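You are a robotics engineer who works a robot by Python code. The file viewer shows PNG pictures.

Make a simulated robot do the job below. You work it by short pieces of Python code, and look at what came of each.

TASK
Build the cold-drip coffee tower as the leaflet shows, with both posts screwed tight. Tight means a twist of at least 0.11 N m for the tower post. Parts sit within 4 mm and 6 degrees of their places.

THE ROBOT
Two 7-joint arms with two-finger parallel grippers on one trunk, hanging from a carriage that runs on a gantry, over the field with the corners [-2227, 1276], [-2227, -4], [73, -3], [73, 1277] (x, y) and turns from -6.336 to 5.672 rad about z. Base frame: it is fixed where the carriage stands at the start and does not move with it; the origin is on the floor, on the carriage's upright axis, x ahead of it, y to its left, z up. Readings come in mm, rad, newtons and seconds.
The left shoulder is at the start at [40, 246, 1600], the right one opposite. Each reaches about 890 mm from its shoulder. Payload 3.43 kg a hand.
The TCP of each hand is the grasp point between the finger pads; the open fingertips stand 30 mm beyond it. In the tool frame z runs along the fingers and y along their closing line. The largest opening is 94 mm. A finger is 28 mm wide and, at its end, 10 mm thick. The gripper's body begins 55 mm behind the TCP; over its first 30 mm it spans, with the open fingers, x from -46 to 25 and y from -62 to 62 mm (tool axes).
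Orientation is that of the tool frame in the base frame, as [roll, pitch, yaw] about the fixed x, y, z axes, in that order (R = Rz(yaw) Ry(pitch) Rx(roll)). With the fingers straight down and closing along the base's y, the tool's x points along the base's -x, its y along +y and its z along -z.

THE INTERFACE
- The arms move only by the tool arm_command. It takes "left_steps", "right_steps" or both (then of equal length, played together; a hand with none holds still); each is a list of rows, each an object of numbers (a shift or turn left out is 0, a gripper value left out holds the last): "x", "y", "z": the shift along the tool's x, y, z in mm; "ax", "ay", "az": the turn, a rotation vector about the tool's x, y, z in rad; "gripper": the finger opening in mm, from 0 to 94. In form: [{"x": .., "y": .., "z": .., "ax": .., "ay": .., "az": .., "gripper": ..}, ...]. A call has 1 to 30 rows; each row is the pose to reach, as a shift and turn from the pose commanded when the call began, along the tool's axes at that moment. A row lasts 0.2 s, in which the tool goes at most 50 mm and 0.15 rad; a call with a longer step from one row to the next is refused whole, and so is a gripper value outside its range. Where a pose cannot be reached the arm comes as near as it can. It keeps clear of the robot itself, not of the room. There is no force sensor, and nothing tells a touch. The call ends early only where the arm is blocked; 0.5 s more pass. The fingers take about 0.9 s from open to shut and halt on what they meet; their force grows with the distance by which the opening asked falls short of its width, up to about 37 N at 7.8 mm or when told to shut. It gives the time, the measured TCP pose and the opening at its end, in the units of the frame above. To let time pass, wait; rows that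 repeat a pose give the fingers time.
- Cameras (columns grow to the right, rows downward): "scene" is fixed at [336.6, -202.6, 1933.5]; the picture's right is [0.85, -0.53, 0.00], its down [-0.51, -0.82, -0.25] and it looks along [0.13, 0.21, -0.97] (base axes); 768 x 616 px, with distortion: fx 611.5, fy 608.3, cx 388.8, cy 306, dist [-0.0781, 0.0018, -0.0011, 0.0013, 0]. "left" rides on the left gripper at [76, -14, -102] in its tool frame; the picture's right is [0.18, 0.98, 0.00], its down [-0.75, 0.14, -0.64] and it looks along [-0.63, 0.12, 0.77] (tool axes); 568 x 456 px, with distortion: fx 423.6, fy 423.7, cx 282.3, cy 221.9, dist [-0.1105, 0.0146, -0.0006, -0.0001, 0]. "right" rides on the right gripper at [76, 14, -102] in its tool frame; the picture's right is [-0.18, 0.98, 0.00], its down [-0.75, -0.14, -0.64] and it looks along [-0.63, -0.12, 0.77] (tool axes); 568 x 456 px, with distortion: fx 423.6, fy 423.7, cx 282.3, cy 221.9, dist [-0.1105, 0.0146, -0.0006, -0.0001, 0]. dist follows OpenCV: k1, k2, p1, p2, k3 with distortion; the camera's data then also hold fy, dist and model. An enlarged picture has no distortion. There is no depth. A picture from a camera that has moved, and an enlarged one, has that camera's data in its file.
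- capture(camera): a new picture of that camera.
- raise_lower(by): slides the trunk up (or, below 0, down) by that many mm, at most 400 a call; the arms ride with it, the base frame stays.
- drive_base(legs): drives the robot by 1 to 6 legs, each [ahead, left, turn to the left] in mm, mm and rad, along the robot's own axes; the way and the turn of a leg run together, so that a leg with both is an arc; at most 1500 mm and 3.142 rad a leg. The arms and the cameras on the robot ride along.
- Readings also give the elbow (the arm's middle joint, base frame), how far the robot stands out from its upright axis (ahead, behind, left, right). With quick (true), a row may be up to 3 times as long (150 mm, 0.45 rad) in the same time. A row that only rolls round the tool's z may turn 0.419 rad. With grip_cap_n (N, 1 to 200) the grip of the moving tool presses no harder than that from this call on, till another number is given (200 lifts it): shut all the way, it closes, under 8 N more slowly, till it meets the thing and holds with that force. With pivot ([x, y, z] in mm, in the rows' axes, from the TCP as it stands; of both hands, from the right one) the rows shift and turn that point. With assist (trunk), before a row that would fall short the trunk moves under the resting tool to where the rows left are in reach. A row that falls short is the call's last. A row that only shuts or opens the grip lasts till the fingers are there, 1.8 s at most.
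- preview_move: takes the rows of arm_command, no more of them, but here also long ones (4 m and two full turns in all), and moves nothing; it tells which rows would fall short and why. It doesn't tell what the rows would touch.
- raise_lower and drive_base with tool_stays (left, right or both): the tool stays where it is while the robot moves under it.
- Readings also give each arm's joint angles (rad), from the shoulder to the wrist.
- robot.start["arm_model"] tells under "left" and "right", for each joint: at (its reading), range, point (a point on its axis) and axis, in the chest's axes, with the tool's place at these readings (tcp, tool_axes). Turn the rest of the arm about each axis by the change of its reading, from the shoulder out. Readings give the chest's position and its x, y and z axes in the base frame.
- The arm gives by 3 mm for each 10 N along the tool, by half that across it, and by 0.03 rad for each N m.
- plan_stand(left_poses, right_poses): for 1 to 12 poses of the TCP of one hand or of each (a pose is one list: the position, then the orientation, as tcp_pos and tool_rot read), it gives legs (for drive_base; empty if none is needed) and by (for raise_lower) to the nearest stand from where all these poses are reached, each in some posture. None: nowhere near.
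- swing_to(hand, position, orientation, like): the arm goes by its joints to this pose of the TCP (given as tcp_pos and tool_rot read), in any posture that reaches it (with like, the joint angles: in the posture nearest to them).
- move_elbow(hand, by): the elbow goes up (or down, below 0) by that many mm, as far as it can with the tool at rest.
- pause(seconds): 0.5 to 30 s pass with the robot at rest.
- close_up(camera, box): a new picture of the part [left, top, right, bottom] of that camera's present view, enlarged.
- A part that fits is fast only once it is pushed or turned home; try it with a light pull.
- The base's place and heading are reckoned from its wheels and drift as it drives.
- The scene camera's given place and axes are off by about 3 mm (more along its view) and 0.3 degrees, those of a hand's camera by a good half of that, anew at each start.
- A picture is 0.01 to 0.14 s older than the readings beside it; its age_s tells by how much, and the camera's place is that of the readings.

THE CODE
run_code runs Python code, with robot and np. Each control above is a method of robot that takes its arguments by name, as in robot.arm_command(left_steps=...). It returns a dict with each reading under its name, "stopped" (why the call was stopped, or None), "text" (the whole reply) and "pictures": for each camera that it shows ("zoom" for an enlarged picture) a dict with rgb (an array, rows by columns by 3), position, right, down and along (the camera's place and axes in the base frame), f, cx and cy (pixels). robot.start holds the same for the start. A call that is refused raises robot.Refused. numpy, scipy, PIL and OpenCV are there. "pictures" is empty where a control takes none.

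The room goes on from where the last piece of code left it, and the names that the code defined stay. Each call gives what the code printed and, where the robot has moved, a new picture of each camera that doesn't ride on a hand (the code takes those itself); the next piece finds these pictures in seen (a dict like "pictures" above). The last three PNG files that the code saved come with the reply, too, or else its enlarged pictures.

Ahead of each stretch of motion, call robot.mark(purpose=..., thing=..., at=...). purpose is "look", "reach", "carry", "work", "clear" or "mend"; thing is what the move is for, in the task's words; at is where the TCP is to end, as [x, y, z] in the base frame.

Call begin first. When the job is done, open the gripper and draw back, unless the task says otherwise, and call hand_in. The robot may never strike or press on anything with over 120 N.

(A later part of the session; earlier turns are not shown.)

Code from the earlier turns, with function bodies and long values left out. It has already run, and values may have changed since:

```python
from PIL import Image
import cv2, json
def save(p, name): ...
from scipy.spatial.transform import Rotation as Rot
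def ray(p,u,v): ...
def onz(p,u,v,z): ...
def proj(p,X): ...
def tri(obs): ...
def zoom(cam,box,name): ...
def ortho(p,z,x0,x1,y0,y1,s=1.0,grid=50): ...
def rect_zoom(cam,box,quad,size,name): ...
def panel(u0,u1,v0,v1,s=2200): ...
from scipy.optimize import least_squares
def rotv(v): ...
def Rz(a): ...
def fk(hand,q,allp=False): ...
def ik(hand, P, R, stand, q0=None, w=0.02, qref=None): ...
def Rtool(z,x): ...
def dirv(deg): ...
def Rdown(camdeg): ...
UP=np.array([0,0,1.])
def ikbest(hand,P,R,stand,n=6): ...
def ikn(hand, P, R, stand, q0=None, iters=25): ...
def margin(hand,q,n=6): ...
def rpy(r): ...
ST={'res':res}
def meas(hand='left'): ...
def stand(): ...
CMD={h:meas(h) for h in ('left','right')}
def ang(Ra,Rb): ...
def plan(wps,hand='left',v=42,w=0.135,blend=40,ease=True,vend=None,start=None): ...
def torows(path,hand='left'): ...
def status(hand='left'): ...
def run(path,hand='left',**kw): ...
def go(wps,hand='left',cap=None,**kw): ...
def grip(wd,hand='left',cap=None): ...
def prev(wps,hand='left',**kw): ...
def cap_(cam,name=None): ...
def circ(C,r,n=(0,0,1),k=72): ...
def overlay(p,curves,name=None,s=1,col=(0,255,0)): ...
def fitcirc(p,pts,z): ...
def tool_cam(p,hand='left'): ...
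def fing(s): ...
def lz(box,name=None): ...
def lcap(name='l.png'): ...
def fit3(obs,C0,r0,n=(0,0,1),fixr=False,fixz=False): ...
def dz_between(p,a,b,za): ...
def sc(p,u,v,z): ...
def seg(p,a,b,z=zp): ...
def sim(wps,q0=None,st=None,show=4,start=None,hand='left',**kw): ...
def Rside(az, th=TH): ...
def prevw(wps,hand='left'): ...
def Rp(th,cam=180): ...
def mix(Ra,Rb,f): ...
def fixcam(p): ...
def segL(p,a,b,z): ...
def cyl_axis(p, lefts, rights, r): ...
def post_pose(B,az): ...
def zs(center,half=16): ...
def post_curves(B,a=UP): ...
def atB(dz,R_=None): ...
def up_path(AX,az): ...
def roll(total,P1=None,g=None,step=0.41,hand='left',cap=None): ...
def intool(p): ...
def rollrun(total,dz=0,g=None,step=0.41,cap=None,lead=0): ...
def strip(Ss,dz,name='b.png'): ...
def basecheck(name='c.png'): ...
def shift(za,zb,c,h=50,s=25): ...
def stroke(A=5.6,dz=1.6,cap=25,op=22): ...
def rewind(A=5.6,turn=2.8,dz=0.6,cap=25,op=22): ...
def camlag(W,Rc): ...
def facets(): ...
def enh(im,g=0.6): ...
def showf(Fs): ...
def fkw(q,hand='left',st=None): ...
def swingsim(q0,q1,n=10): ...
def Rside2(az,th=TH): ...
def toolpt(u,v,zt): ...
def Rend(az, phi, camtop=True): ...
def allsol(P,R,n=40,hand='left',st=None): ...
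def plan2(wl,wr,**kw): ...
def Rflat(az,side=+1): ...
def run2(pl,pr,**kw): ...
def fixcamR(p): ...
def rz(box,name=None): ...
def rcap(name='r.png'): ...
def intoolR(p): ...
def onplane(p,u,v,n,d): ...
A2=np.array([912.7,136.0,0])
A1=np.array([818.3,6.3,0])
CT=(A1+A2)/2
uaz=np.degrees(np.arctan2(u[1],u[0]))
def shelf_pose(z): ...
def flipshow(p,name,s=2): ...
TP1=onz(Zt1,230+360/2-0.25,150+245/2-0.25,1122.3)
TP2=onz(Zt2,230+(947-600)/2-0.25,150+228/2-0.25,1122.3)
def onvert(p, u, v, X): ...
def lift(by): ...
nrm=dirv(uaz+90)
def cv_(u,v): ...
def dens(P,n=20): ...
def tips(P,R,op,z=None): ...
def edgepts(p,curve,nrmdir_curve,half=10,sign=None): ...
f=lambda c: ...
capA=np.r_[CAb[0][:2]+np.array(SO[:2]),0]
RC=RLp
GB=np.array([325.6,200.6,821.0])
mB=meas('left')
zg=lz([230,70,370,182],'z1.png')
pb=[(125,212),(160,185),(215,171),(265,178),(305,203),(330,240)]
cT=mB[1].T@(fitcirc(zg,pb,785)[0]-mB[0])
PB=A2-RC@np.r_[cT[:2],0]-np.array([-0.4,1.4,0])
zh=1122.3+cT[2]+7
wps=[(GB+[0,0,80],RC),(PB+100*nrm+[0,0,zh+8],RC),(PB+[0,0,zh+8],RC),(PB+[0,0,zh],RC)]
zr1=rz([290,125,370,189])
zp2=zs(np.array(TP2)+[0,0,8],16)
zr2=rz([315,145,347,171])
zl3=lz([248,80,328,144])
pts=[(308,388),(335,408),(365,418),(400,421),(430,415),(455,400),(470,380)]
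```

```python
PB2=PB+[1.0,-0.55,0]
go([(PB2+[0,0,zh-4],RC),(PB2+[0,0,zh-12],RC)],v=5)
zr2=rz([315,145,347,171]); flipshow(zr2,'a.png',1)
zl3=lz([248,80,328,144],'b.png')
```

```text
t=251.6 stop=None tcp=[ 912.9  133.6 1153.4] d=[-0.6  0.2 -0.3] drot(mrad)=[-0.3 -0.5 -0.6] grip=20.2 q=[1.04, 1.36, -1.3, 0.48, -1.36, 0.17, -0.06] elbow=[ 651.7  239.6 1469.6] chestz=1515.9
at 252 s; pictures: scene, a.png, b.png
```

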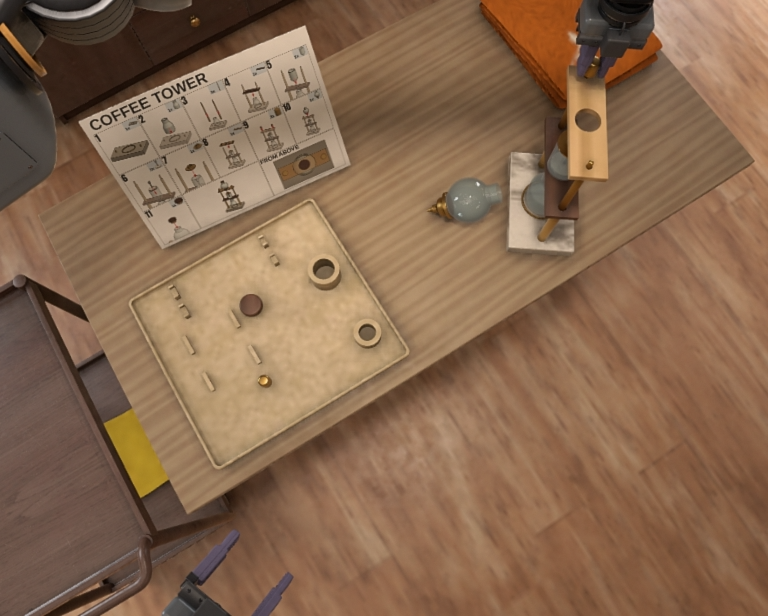

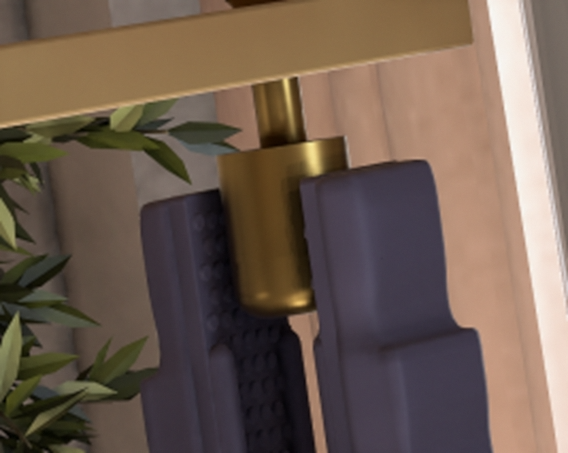

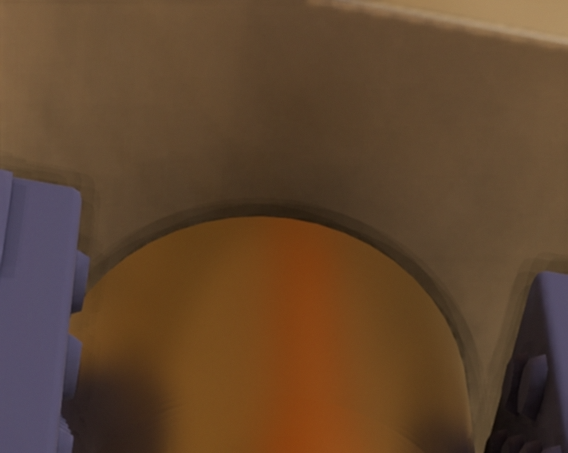

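```python
robot.mark(purpose='work',thing='cap',at=[float(A2[0]),float(A2[1]),1142.])
go([(PB2+[0,0.4,1139.3],RC)],v=6)
zr2=rz([315,145,347,171]); flipshow(zr2,'a.png',1)
zl3=lz([248,80,328,144],'b.png')
```

```text
t=252.8 stop=None tcp=[ 912.4  135.  1143.1] d=[-1.1  1.2  3.8] drot(mrad)=[-0.5  1.1  1.4] grip=20.2 q=[1.08, 1.35, -1.43, 0.48, -1.32, 0.25, -0.02] elbow=[ 650.3  236.1 1469.5] chestz=1513.2
at 253 s; pictures: scene, a.png, b.png
```

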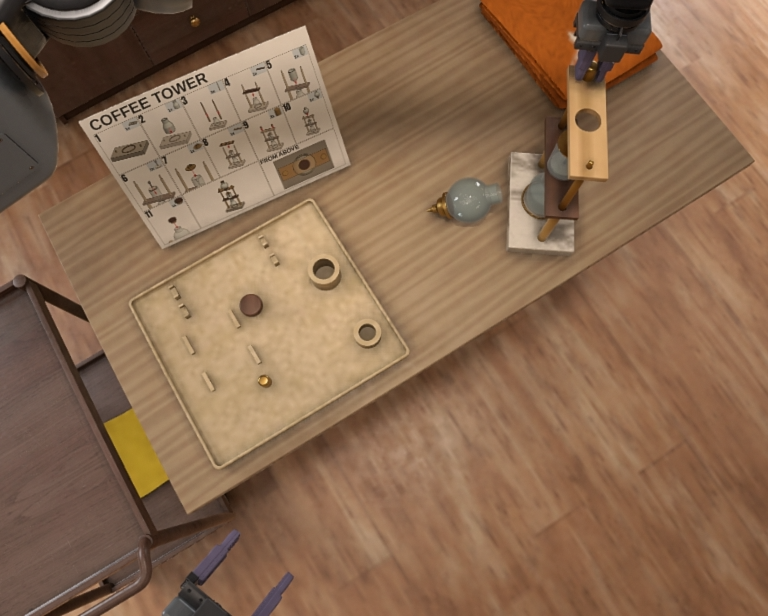

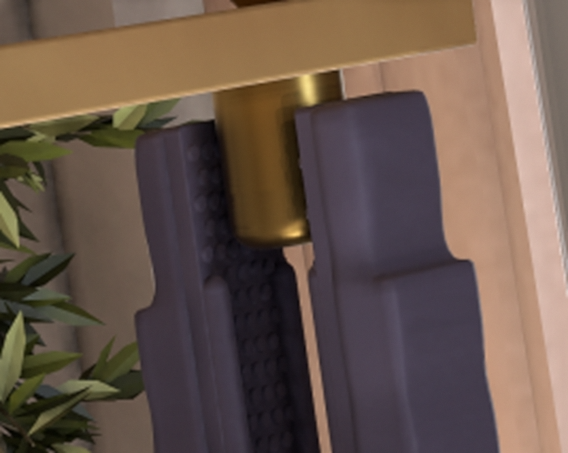

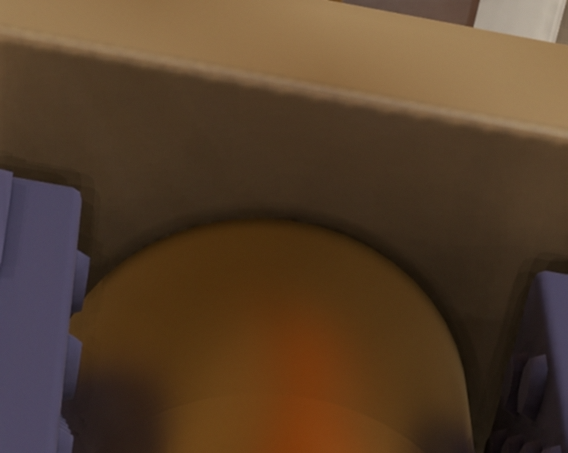

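```python
P=CMD['left'][0].copy()
wA=[(np.r_[P[:2],1176],RC,36),(np.r_[P[:2],1176]+75*nrm,RC,36),(capA+[40,10,945],RC,36),(capA+[0,0,875],RC,36)]
prev(wA+[(capA+[0,0,821],RC)])
robot.mark(purpose='clear',thing='cap',at=[float(x) for x in wA[0][0]])
run([(np.r_[P[:2],1142.3],RC,36)]*3)
robot.mark(purpose='reach',thing='second cap',at=[float(capA[0]),float(capA[1]),821.])
go(wA,blend=15)
zl2=lz([246,50,326,135],'z1.png')
zr2=rz([315,145,347,171]); flipshow(zr2,'a.png',1)
```

```text
23 rows; every row is in reach
t=253.5 stop=None tcp=[ 912.   134.8 1143. ] d=[-1.5  1.   0.7] drot(mrad)=[-0.5  1.1  1.4] grip=35.3 q=[1.08, 1.35, -1.43, 0.48, -1.32, 0.25, -0.02] elbow=[ 650.3  236.1 1469.5] chestz=1512.9
t=258.5 stop=None tcp=[218.2  47.5 875.7] d=[ 0.3 -0.5  0.7] drot(mrad)=[0.3 0.5 1.4] grip=35.3 q=[0.73, 0.5, -1.77, 1.57, -0.89, -0.71, 1.72] elbow=[ 474.1  102.3 1280.7] chestz=1516.4
at 258 s; pictures: scene, z1.png, a.png
```

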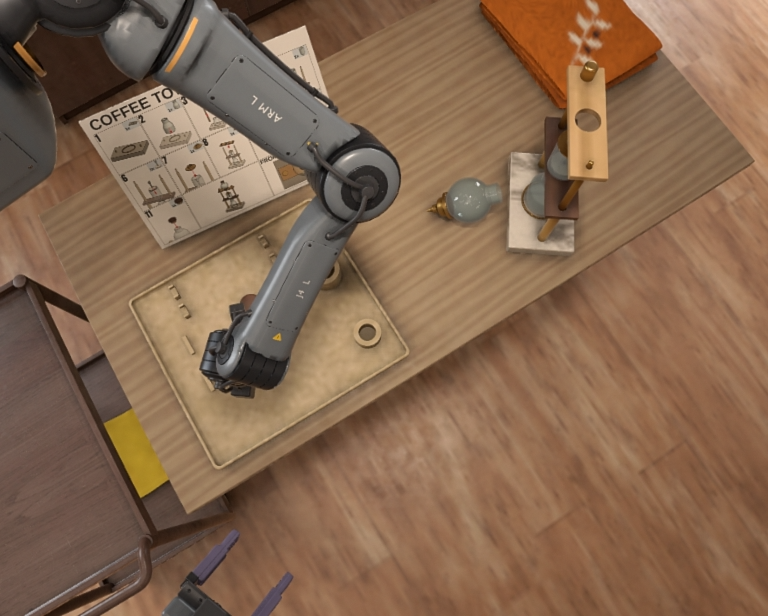

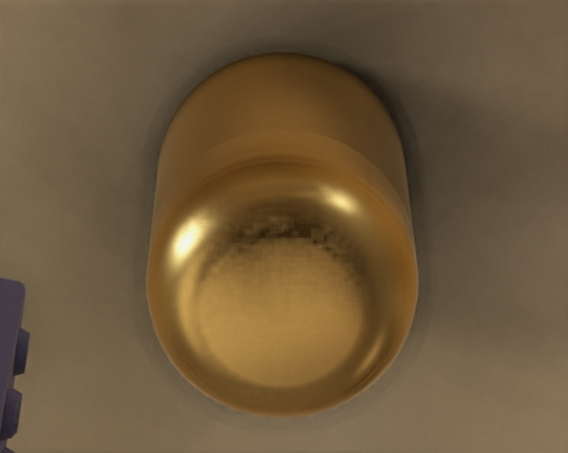

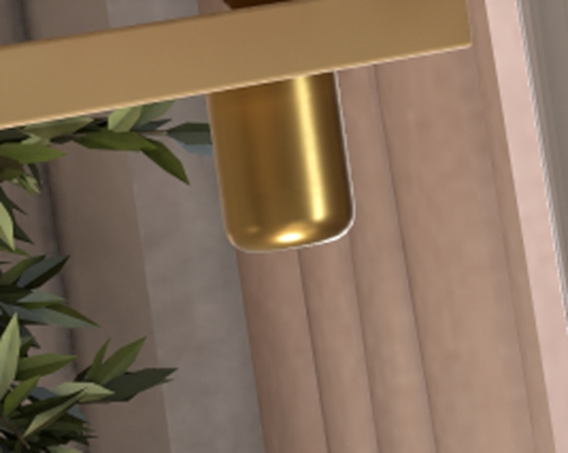

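```python
pb=[(167,132),(192,92),(232,62),(282,52),(332,63),(372,92),(397,132)]; pt=[(147,287),(161,342),(201,389),(281,415),(352,395),(402,342),(418,282)]
cb=fitcirc(zl2,pb,785); ct=fitcirc(zl2,pt,809.5); print(cb,ct)
cA=(cb[0]+ct[0])/2
GA=np.r_[cA[:2]+[-0.2,0.5]+0.4*dirv(uaz)[:2],820.8]
go([(GA,RC,32)],v=25)
grip(0,cap=30)
mB=meas('left'); zg=lz([230,70,370,182],'z1.png')
```

```text
(array([219. ,  47.2, 785. ]), 10.94, 0.06) (array([218.9,  47.3, 809.5]), 10.97, 0.1)
t=259.7 stop=None tcp=[218.7  47.9 821.1] d=[-0.3 -0.2  0.3] drot(mrad)=[0.3 0.5 1.4] grip=31.6 q=[0.67, 0.43, -1.8, 1.37, -0.74, -0.65, 1.57] elbow=[ 453.9  110.6 1259.6] chestz=1516.4
t=260.8 stop=None tcp=[218.7  47.7 821. ] d=[-0.3 -0.4  0.2] drot(mrad)=[0.3 0.5 1.4] grip=20.9 q=[0.67, 0.43, -1.8, 1.37, -0.73, -0.65, 1.57] elbow=[ 453.9  110.6 1259.6] chestz=1516.4
at 261 s; pictures: scene, z1.png
```

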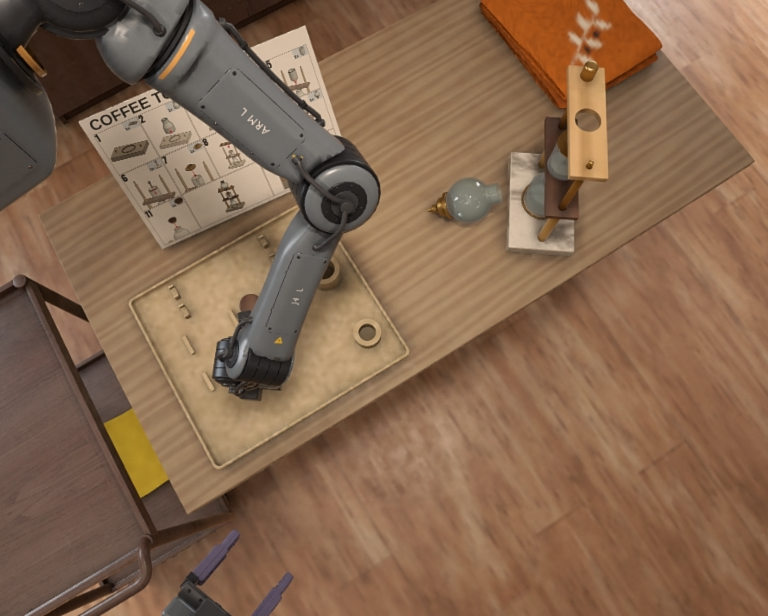

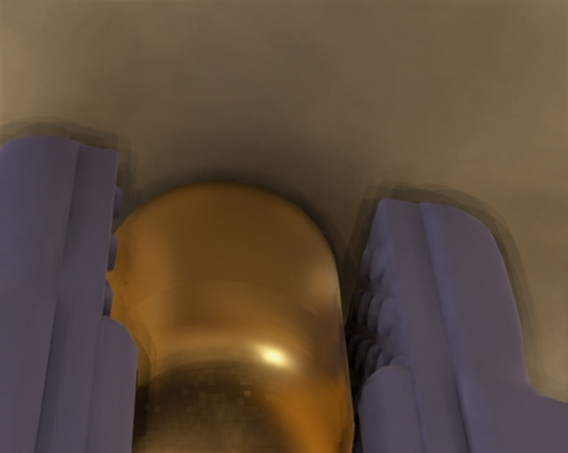

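```python
pb=[(122,224),(157,197),(212,183),(262,189),(302,214),(327,251)]
cT=mB[1].T@(fitcirc(zg,pb,785)[0]-mB[0]); print(cT)
PA=A1-RC@np.r_[cT[:2],0]-np.array([-0.4,1.2,0])
zh=1122.3+cT[2]+6
wps=[(GA+[0,0,70],RC),(PA+[-100,5,zh+8],RC),(PA+[0,0,zh+8],RC),(PA+[0,0,zh],RC)]
prev(wps)
robot.mark(purpose='carry',thing='second cap',at=[float(A1[0]),float(A1[1]),1106.8+float(cT[2])])
go(wps,blend=30)
zr2=rz([276,151,310,179]); flipshow(zr2,'a.png',2)
zl3=lz([248,80,328,144],'b.png')
zp1=zs(np.array(TP1)+[0,0,8],16); save(zp1,'z2.png')
Pm,Rm=meas('left'); print(Pm+Rm@cT, A1)
```

```text
[-0.4 -0.2 36. ]
20 rows; every row is in reach
t=265.3 stop=None tcp=[ 819.     6.3 1164.6] d=[-0.1  1.   0.3] drot(mrad)=[ 0.3  0.5 -0.6] grip=20.9 q=[1.26, 1.35, -1.46, 0.95, -1.37, 0.06, 0.43] elbow=[ 651.8  228.9 1488.2] chestz=1517.1
[ 818.6    6.1 1128.6] [818.3   6.3   0. ]
at 265 s; pictures: scene, a.png, b.png, z2.png
```

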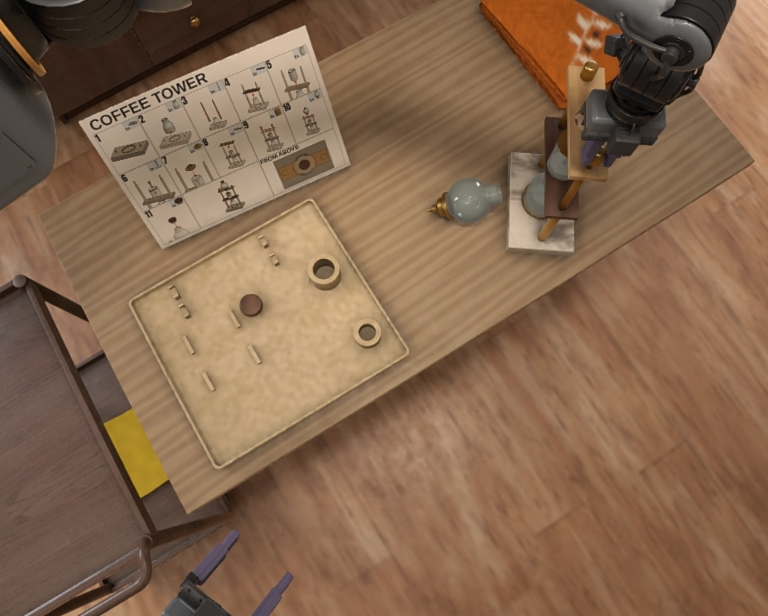

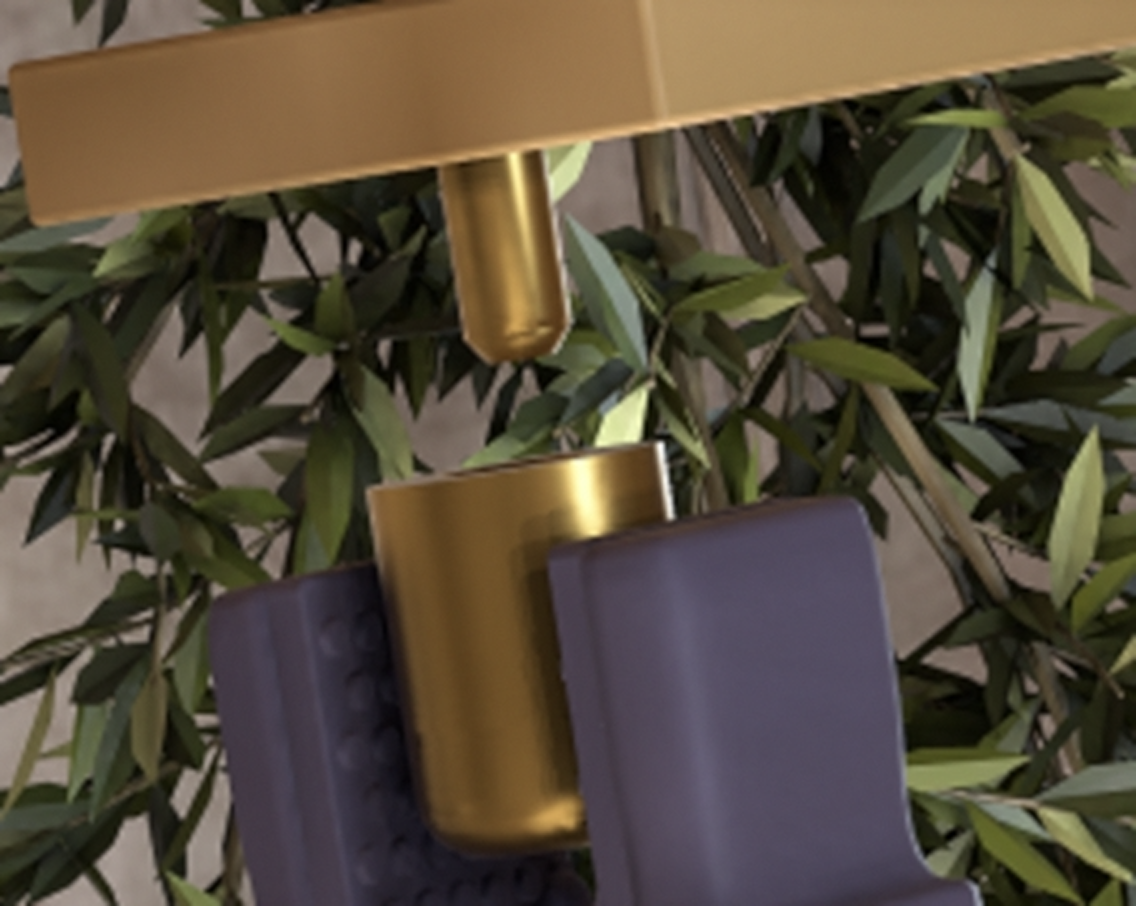

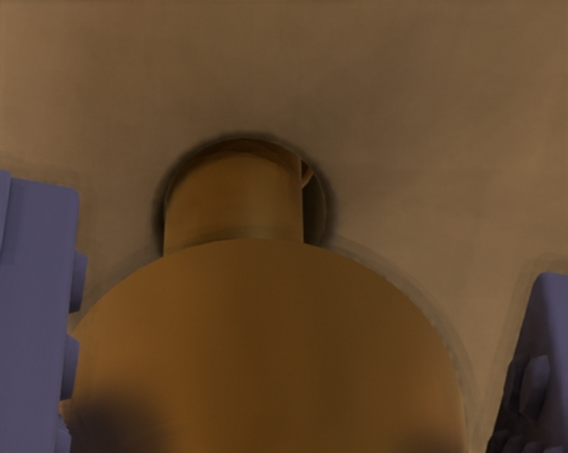

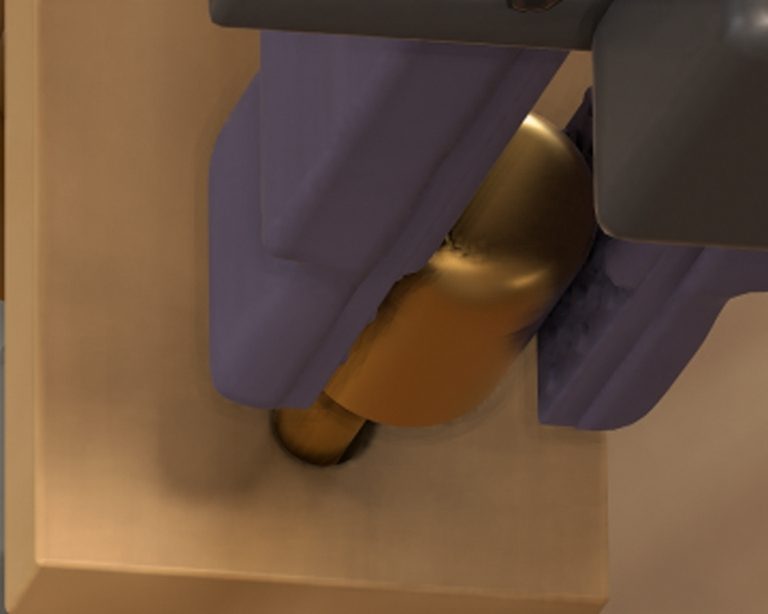

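```python
pts=[(326,393),(352,412),(380,423),(415,427),(445,423),(470,409),(488,387)]
def fitr(p,pts,z,r,c0):
    X=np.array([onz(p,u_,v_,z) for u_,v_ in pts])[:,:2]; s=least_squares(lambda c:np.linalg.norm(X-c,axis=1)-r,np.array(c0)[:2]); return s.x,round(float(np.abs(s.fun).max()),2)
for h in (1129,1130): c=fitr(zp1,pts,h,10.8,TP1); print(h,c,c[0]-np.array(TP1)[:2])
overlay(zp1,[circ(np.r_[TP1[:2],1106.9],4.0),circ(np.r_[TP1[:2],1106.9],4.9)],'o.png')
print('left cam: pin edges',onvert(zl3,164,235,A1),onvert(zl3,302,225,A1))
try: basecheck(None)
except Exception as e: print(e)
```

```text
1129 (array([819.7,   2.4]), 0.32) [ 0.3 -1.8]
1130 (array([819.1,   2.2]), 0.33) [-0.3 -2. ]
left cam: pin edges (-4.11, 1105.98) (4.06, 1104.37)
base corner shifts px (0.4 mm each): [(-0.4, 0.4, 0.99), (-0.1, -0.7, 1.0), (-2.2, -0.1, 0.95), (-1.1, 8.1, 0.22)]
at 265 s; pictures: o.png
```

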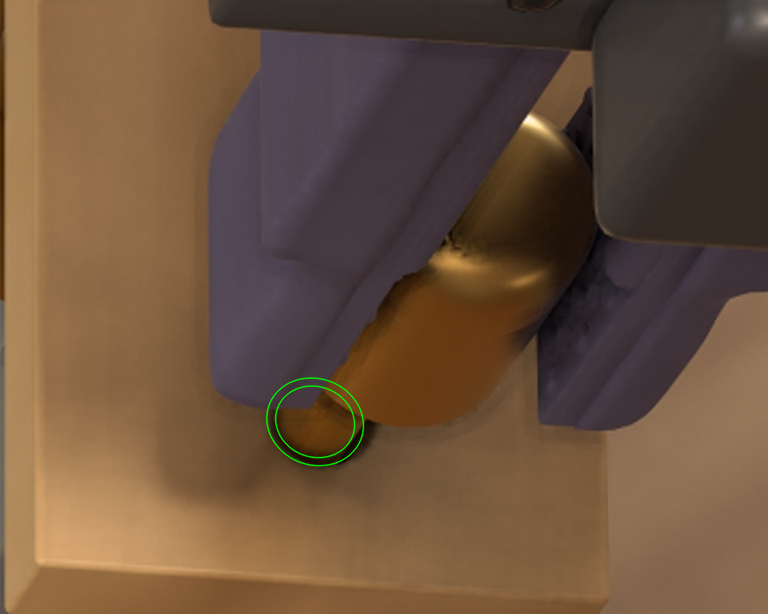

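```python
PA2=PA+[0.1,1.7,0]
go([(PA2+[0,0,zh-4],RC),(PA2+[0,0,zh-12.5],RC)],v=5)
zr2=rz([276,151,310,179]); flipshow(zr2,'a.png',1)
zl3=lz([248,80,328,144],'b.png')
```

```text
t=266.4 stop=None tcp=[ 818.9    7.1 1152.4] d=[-0.3  0.1  0.6] drot(mrad)=[ 0.3  0.5 -0.6] grip=20.9 q=[1.23, 1.34, -1.47, 0.96, -1.34, 0.07, 0.44] elbow=[ 650.7  227.5 1485. ] chestz=1517.0
at 266 s; pictures: scene, a.png, b.png
```

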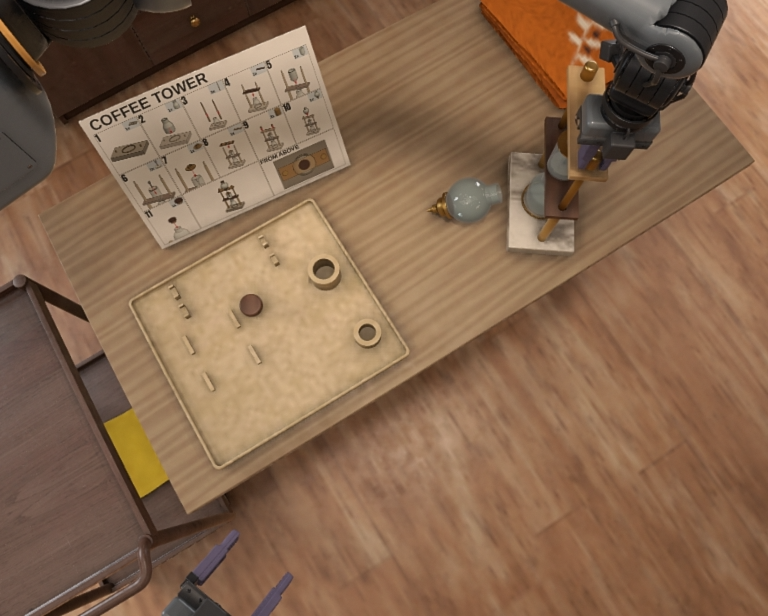

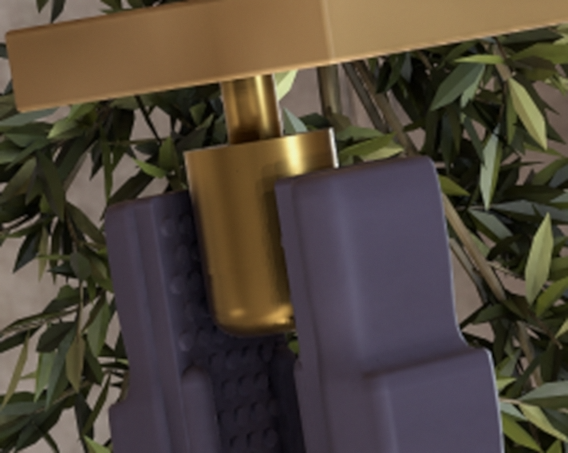

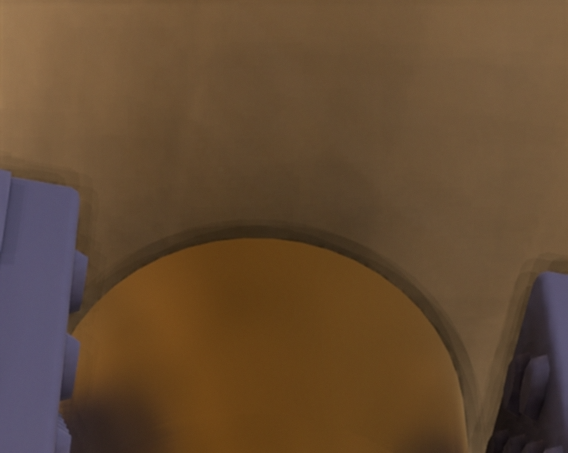

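```python
robot.mark(purpose='work',thing='second cap',at=[float(A1[0]),float(A1[1]),1143.])
go([(PA2+[0,-0.4,1139.3],RC)],v=6)
zr2=rz([276,151,310,179]); flipshow(zr2,'a.png',1)
Lgl=lcap('l.png')
zg1=zoom('scene',[420,165,520,245],'z1.png')
```

```text
t=267.6 stop=None tcp=[ 817.2    6.8 1143.1] d=[-2.   0.2  3.8] drot(mrad)=[5.5 4.2 1.4] grip=20.9 q=[1.2, 1.33, -1.47, 0.94, -1.32, 0.08, 0.44] elbow=[ 649.2  222.2 1480.3] chestz=1517.2
at 268 s; pictures: scene, a.png, l.png, z1.png
```

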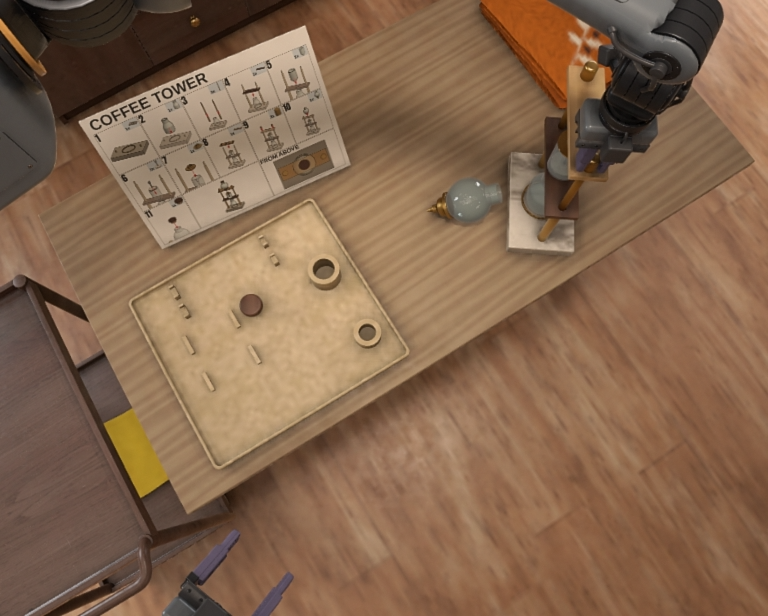

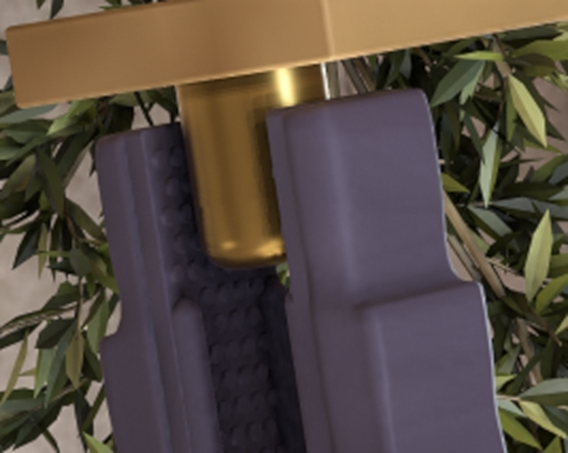

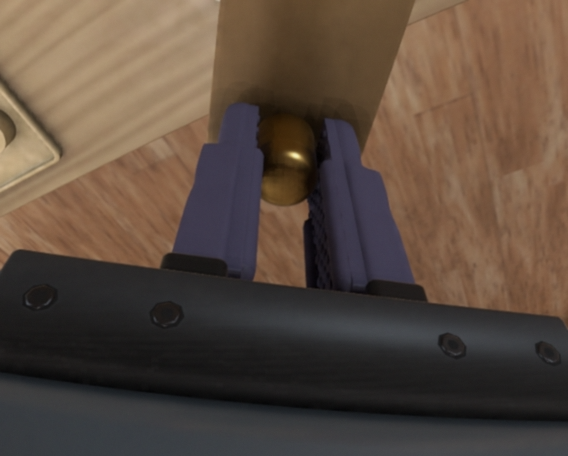

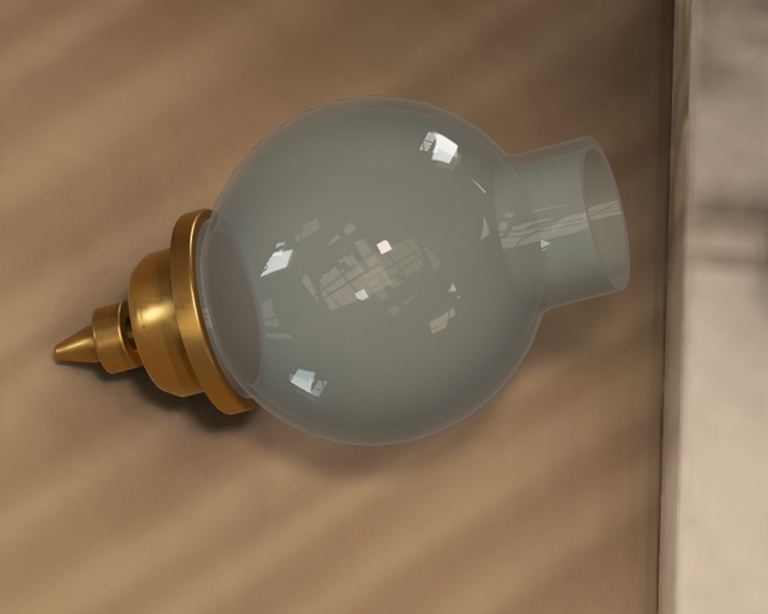

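```python
G0=np.array([745,160,827.])
ims=[]
for n in ['l','Lg','Rg','zr','W2','W3','W4','Rs3','Rs4','lD','lE','lC']:
    p=globals().get(n)
    try:
        uv=proj(p,G0); print(n,p['rgb'].shape,np.round(uv),np.round(p['position']),round(p['f']),round(np.linalg.norm(p['position']-G0)))
    except Exception as e: print(n,type(p),e)
def crop(p,X,mm=110,size=500):
    u_,v_=proj(p,X); s=p['f']/((X-p['position'])@p['along']); h=mm*s
    M=np.array([[size/(2*h),0,size/2-u_*size/(2*h)],[0,size/(2*h),size/2-v_*size/(2*h)]])
    return cv2.warpAffine(p['rgb'],M,(size,size),flags=cv2.INTER_CUBIC),M
row=[]
for n in ['l','Lg','Rg','zr','W2','W3','W4','Rs3']:
    try:
        im,M=crop(globals()[n],G0,size=400); cv2.putText(im,n,(5,20),0,0.7,(255,255,0),2); row.append(im)
    except Exception as e: row.append(np.zeros((400,400,3),np.uint8))
Image.fromarray(np.vstack([np.hstack(row[:4]),np.hstack(row[4:8])])).save('o.png')
```

```text
l (456, 568, 3) [126.  42.] [ 944.  205. 1267.] 424 485
Lg (453, 568, 3) [379. 328.] [ 588.   -1. 1068.] 867 330
Rg (453, 568, 3) [478. 285.] [ 486.  177. 1238.] 932 486
zr (453, 568, 3) [432. 217.] [ 420.  -80. 1236.] 857 575
W2 (456, 568, 3) [433. 109.] [ 781.  -60. 1197.] 424 432
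W3 (456, 568, 3) [434. 113.] [ 781.  -60. 1193.] 424 429
W4 (456, 568, 3) [433. 112.] [ 780.  -60. 1193.] 424 428
Rs3 (453, 568, 3) [ 577. -285.] [ -13. -258. 1050.] 2450 894
Rs4 (453, 568, 3) [310.   5.] [ -13. -259. 1100.] 1181 908
lD (456, 568, 3) [145. -34.] [ 878.  156. 1248.] 424 441
lE (456, 568, 3) [138. -32.] [ 880.  155. 1232.] 424 426
lC (456, 568, 3) [151. -37.] [ 878.  156. 1266.] 424 458
at 268 s; pictures: o.png
```

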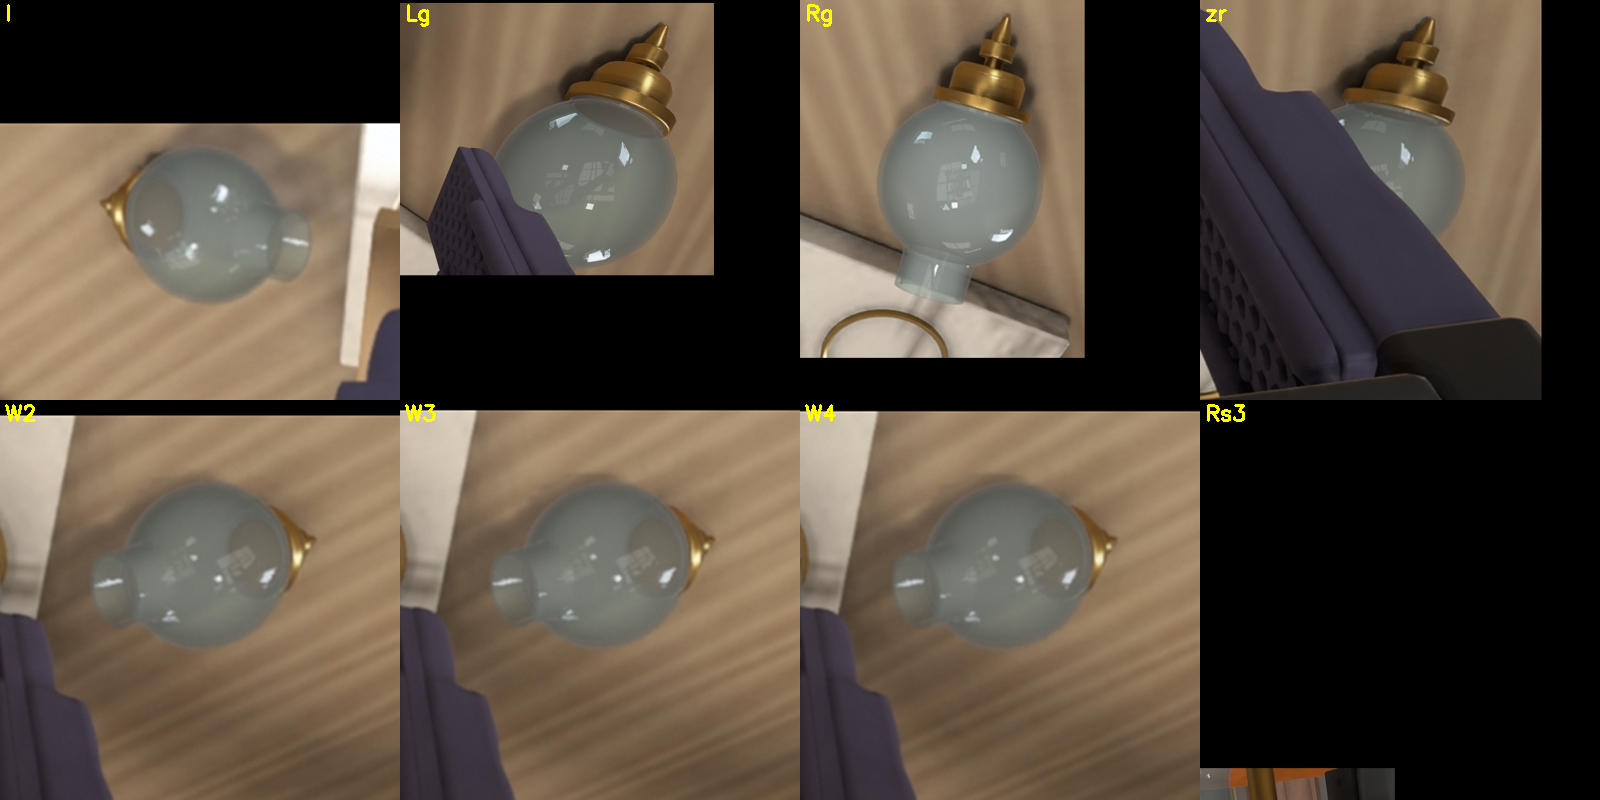

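```python
def uncrop(n,pts):
    _,M=crop(globals()[n],G0,size=400); return [((x-M[0,2])/M[0,0],(y-M[1,2])/M[1,1]) for x,y in pts]
zgs=dict(zg1); zgs['position']=zg1['position']+np.array([-1,2.8,0])
OB=[(zgs,[(378,96),(300,118),(245,163),(450,112),(500,152),(540,318),(500,390),(440,432),(370,446),(300,430),(262,403)],[(54,352)],[(590,136),(612,165),(627,220),(630,260),(622,290),(585,160),(586,200),(598,255)])]
for n,s,t,k in [('l',[(205,146),(160,160),(127,215),(150,275),(210,303),(260,283),(270,185)],[(101,202)],[(312,245),(305,222),(290,213),(300,275),(283,281)]),
  ('Lg',[(277,180),(265,225),(230,258),(195,267),(100,148),(130,115)],[(264,23)],[]),
  ('Rg',[(78,185),(90,143),(120,110),(243,182),(232,225),(205,253),(88,225),(225,130)],[(208,13)],[(95,283),(110,293),(140,302),(165,302)]),
  ('W4',[(207,82),(160,97),(133,130),(205,248),(255,233),(280,200),(160,235)],[(317,140)],[(93,180),(100,155),(113,149),(100,210),(120,227)])]:
    OB.append((globals()[n],uncrop(n,s),uncrop(n,t),uncrop(n,k)))
def gax(az,el): return dirv(az)*np.cos(np.radians(el))+UP*np.sin(np.radians(el))
def raydist(o,w,X):
    w=w/np.linalg.norm(w); D=X-o; return np.linalg.norm(D-np.outer(D@w,w) if D.ndim>1 else D-(D@w)*w,axis=-1)
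def gres(x,OB,split=False):
    Cg=x[:3]; Rr=x[3]; d=gax(x[4],x[5]); Ln,rn,Lt=x[6:9]; out=[]
    for p,s,t,k in OB:
        e=[]
        for uv in s: o,w=ray(p,*uv); e.append(raydist(o,w,Cg)-Rr)
        for uv in t:
            o,w=ray(p,*uv); w=w/np.linalg.norm(w); D=Cg-Lt*d-o; D=D-(D@w)*w; e+= [D@p['right'],D@p['down']]
        cr=circ(Cg+Ln*d,rn,d,720)
        for uv in k: o,w=ray(p,*uv); e.append(raydist(o,w,cr).min())
        out.append(np.array(e))
    return out if split else np.concatenate(out)
s=least_squares(gres,[745,160,827,44,-12,23,62,19,95],args=(OB,),diff_step=1e-4,x_scale=1.0,loss='soft_l1'); gx=s.x; print(np.round(gx,1))
for e in gres(gx,OB,True): print(e)
Cg=gx[:3]; dg=gax(gx[4],gx[5]); print('tip',Cg-gx[8]*dg,'neck end',Cg+gx[6]*dg)
```

```text
[736.  143.4 824.   44.6 -29.   27.1  62.1  19.7  91.7]
[-0.  -0.6 -0.7 -0.2 -1.  -0.3  0.2  0.4  0.4  0.3 -0.2 -0.6 -0.2  0.3  0.4  0.3  0.   0.1  0.8  0.3  0.1]
[ 2.2  0.6 -0.2 -2.7 -3.  -2.5  1.4 -0.7  2.4  0.1  0.3  1.   1.4  2.9]
[ 1.6  3.3  4.   2.3 -1.6 -0.9 -0.1 -0.4]
[ 4.2  3.9  4.3 -3.2 -3.7 -3.4  3.4 -0.7  4.8  3.3  4.1  0.4  0.4  0.5]
[-0.5  0.1 -0.6  0.1  1.4 -0.2 -0.7 -1.1 -0.9  0.8  0.   0.7  0.5  0.1]
tip [664.6 182.9 782.2] neck end [784.3 116.6 852.4]
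at 268 s; pictures: none, as the robot has not moved
```

```python
S=cap_('scene','s.png')
st=robot.start['pictures']['scene']
a0=st['rgb'][165:245,420:520]; a1=S['rgb'][165:245,420:520]
Image.fromarray(cv2.resize(np.hstack([a0,a1,cv2.absdiff(a0,a1)]),None,fx=5,fy=5,interpolation=cv2.INTER_CUBIC)).save('o.png')
for sel in ([0,1,4],[0,4],[0,1]):
    O=[OB[i] for i in sel]
    s=least_squares(gres,gx,args=(O,),diff_step=1e-4); x=s.x; d=gax(x[4],x[5]); print(sel,np.round(x,1),'tip',x[:3]-x[8]*d,'neck',x[:3]+x[6]*d,round(np.abs(s.fun).max(),1))
r=rcap('r.png'); print(proj(r,Cg))
```

```text
[0, 1, 4] [736.3 144.4 822.   44.5 -29.2  27.   62.6  19.2  91.6] tip [665.1 184.3 780.3] neck [785.  117.2 850.4] 2.0
[0, 4] [735.3 142.6 825.9  44.3 -28.9  26.8  62.2  19.8  90.8] tip [664.3 181.9 785. ] neck [783.9 115.8 853.9] 1.0
[0, 1] [736.6 144.4 821.1  44.4 -29.1  27.6  62.9  19.   91.7] tip [665.6 183.9 778.7] neck [785.3 117.2 850.2] 1.5
[349.2  -5.8]
at 268 s; pictures: s.png, o.png, r.png
```

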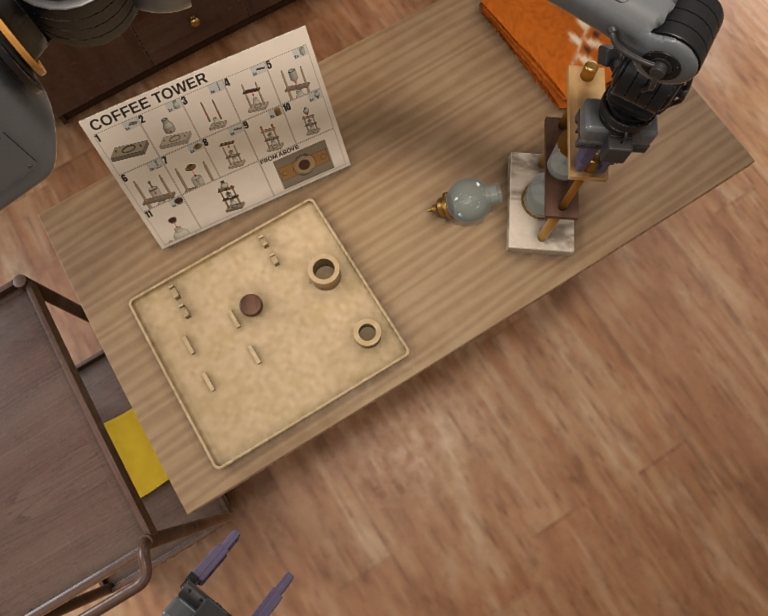

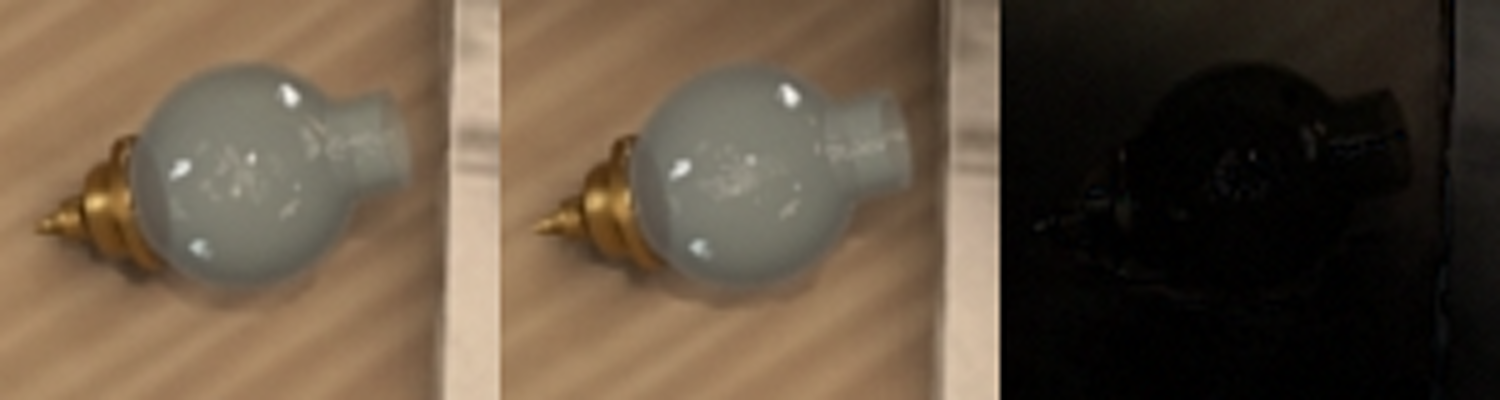

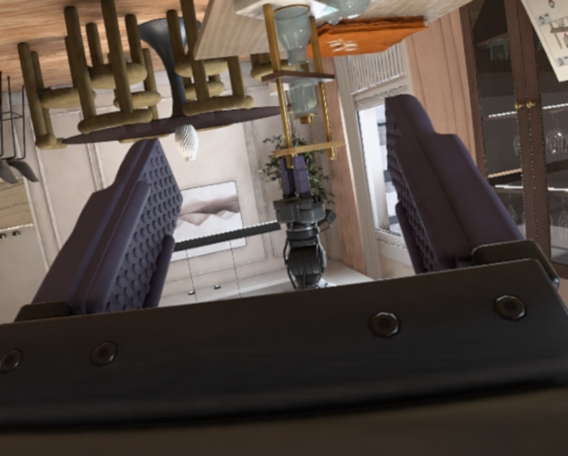

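```python
print([ (round(j['range'][0],2),round(j['range'][1],2)) for j in robot.start['arm_model']['left']['joints']] if 'joints' in robot.start['arm_model']['left'] else robot.start['arm_model']['left'].keys())
print({k:v for k,v in ST['res'].items() if 'right' in k and 'grip' in k or 'opening' in k})
Cg=np.array([735.4,142.8,826.]); gaz,gel=-29.,27.; dg=gax(gaz,gel)
ZC=10.
def gpose(tau,camvalve,az_place=uaz-90):
    z=dirv(gaz)*np.sin(np.radians(tau))-UP*np.cos(np.radians(tau))
    x=-dirv(gaz) if camvalve else dirv(gaz)
    R1=Rtool(z,x-(x@z)*z)
    Rp=Rot.from_rotvec(np.cross(dg,UP)/np.linalg.norm(np.cross(dg,UP))*np.arccos(dg@UP)).as_matrix()
    R2=Rz(np.radians(az_place-gaz))@Rp@R1 if False else Rot.from_euler('z',az_place-gaz,degrees=True).as_matrix()@Rp@R1
    return R1,R2
P=CMD['left'][0].copy()
for cv_ in (True,False):
  for tau in (10,):
    R1,R2=gpose(tau,cv_); print('--- cam on valve side',cv_,'tau',tau, R2@R1.T@dg)
    g=Cg-ZC*R1[:,2]; seat=np.r_[CT[:2],1151]-ZC*R2[:,2]
    w=[(np.r_[P[:2],1178],RC),(np.r_[P[:2],1178]+110*nrm,mix(RC,R1,0.2)),(g-190*R1[:,2],R1),(g,R1),(g-60*R1[:,2],R1),(g+[-40,30,230],mix(R1,R2,0.7)),(seat+130*nrm+[0,0,60],R2),(seat+[0,0,60],R2),(seat,R2)]
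    sim(w,show=5)
    print(prevw(w))
```

```text
dict_keys(['at', 'range', 'point', 'axis', 'slides', 'tcp', 'tool_axes'])
{'right_gripper_width': 76.3}
--- cam on valve side True tau 10 [ 0. -0.  1.]
0 [ 819.2    6.7 1160.2] 0.0 [1.26, 1.35, -1.48, 0.96, -1.35, 0.07, 0.44] elb [ 650.8  229.5 1487.3] wr [ 819.2    6.7 1350.2]
5 [ 725.4   88.5 1148. ] 0.0 [1.09, 1.75, -1.51, 1.73, -1.08, -0.01, 1.41] elb [ 651.4  356.  1532.1] wr [ 718.9   99.8 1337.5]
10 [ 712.9  132.2 1071.2] 0.0 [0.95, 1.76, -1.71, 1.79, -0.71, -0.14, 2.09] elb [ 650.6  360.1 1532.3] wr [ 693.1  149.4 1259.3]
15 [716.9 153.1 946. ] 0.0 [0.74, 1.48, -1.86, 1.52, -0.35, -0.17, 2.55] elb [ 654.   297.2 1466.6] wr [ 688.   169.1 1133.2]
20 [719.9 152.6 921.8] 0.0 [0.51, 1.43, -1.71, 1.49, -0.19, -0.29, 2.52] elb [ 650.2  295.7 1445.6] wr [ 672.5  181.1 1103.6]
25 [ 699.8  171.2 1073.5] 0.0 [0.22, 1.59, -1.81, 1.97, 1.08, -0.89, 1.73] elb [ 654.3  333.5 1492.1] wr [ 571.9  259.6 1182.8]
30 [ 797.8  120.4 1213.9] 0.0 [0.3, 1.83, -1.7, 1.97, 1.12, -0.82, 1.67] elb [ 648.1  351.8 1571.2] wr [ 650.9  227.4 1269.5]
34 [ 857.8   76.8 1153.9] 0.0 [0.31, 1.65, -1.59, 1.63, 0.84, -0.76, 1.89] elb [ 655.6  330.9 1512.8] wr [ 710.9  183.7 1209.5]
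every row is in reach
--- cam on valve side False tau 10 [ 0. -0.  1.]
0 [ 819.2    6.7 1160. ] 0.0 [1.26, 1.35, -1.48, 0.96, -1.35, 0.07, 0.44] elb [ 650.8  229.4 1487.3] wr [ 819.2    6.7 1350. ]
5 [ 724.8   90.6 1144.3] 0.0 [1.09, 1.71, -1.51, 1.73, -1.14, -0.07, 0.3] elb [ 653.3  346.2 1526.8] wr [ 711.4   91.3 1333.8]
10 [ 710.4  140.9 1055.8] 0.0 [0.85, 1.72, -1.66, 1.79, -0.69, -0.19, -0.35] elb [ 652.8  349.1 1528.9] wr [ 684.2  151.5 1243.7]
15 [724.8 148.7 895. ] 0.0 [0.58, 1.33, -1.77, 1.32, -0.29, -0.11, -0.59] elb [ 643.5  274.5 1421. ] wr [ 695.9  164.7 1082.1]
20 [713.6 157.7 956.5] 0.0 [0.45, 1.52, -1.71, 1.67, -0.02, -0.5, -0.69] elb [ 654.1  314.2 1472. ] wr [ 643.4  202.  1127.4]
25 [ 713.2  166.9 1114.5] 0.0 [0.19, 1.64, -1.79, 2.02, 1.25, -0.88, -1.54] elb [ 654.7  336.9 1508.2] wr [ 578.1  261.8 1208.6]
30 [ 832.7   95.  1213.9] 0.0 [0.35, 1.83, -1.63, 1.87, 0.89, -0.79, -1.32] elb [ 648.1  352.4 1570.9] wr [ 685.8  201.9 1269.5]
33 [ 857.8   76.8 1153.9] 0.0 [0.32, 1.65, -1.6, 1.63, 0.84, -0.76, -1.25] elb [ 655.5  331.1 1512.7] wr [ 710.9  183.7 1209.5]
every row is in reach
at 268 s; pictures: scene
```

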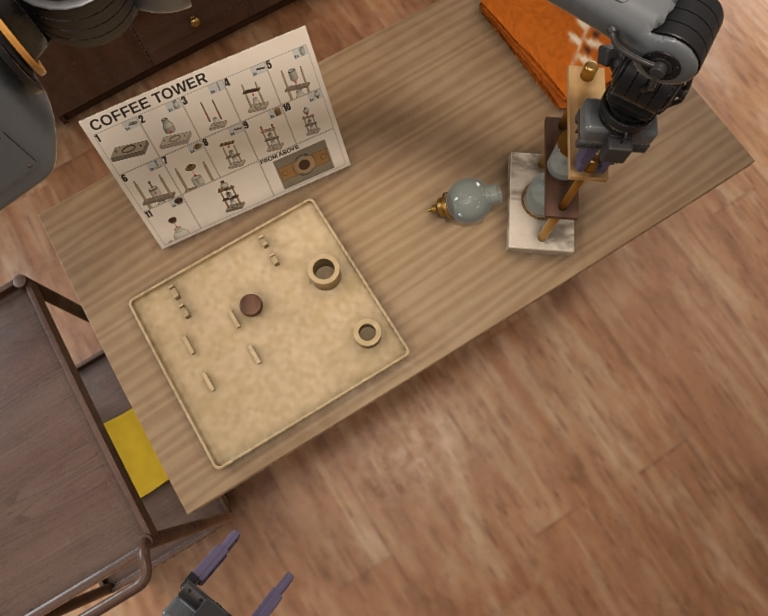

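```python
print(np.round(robot.start['arm_model']['left']['range'],2).tolist())
R1,R2=gpose(10,True); g=Cg-ZC*R1[:,2]
w=[(np.r_[P[:2],1178],RC,36),(np.r_[P[:2],1174]+125*nrm,mix(RC,R1,0.3),60),(g-200*R1[:,2],mix(RC,R1,0.85),94),(g-75*R1[:,2],R1,94)]
prev(w)
robot.mark(purpose='clear',thing='second cap',at=[float(x) for x in w[0][0]])
run([(np.r_[P[:2],1142.3],RC,36)]*3)
robot.mark(purpose='reach',thing='globe',at=[float(x) for x in g])
go(w,blend=15)
lg1=lcap('l.png')
zr1=rz([265,125,360,201]); flipshow(zr1,'a.png',1)
```

```text
[[-1.15, 2.97], [-0.4, 2.57], [-2.57, 2.57], [0.03, 2.51], [-1.47, 1.47], [-2.01, 2.01], [-3.0, 3.0]]
16 rows; every row is in reach
t=268.3 stop=None tcp=[ 817.     6.7 1143. ] d=[-2.2  0.1  0.7] drot(mrad)=[ 0.1 -3.3 -0.6] grip=35.3 q=[1.2, 1.34, -1.47, 0.96, -1.31, 0.08, 0.45] elbow=[ 649.7  227.3 1481.3] chestz=1517.0
t=272.1 stop=None tcp=[720.8 150.4 907.8] d=[-1.7  0.4 -1.9] drot(mrad)=[2.2 2.8 1.7] grip=93.7 q=[0.9, 1.35, -2.15, 1.39, -0.24, -0.11, 2.63] elbow=[ 647.9  262.6 1436. ] chestz=1515.7
at 272 s; pictures: scene, l.png, a.png
```

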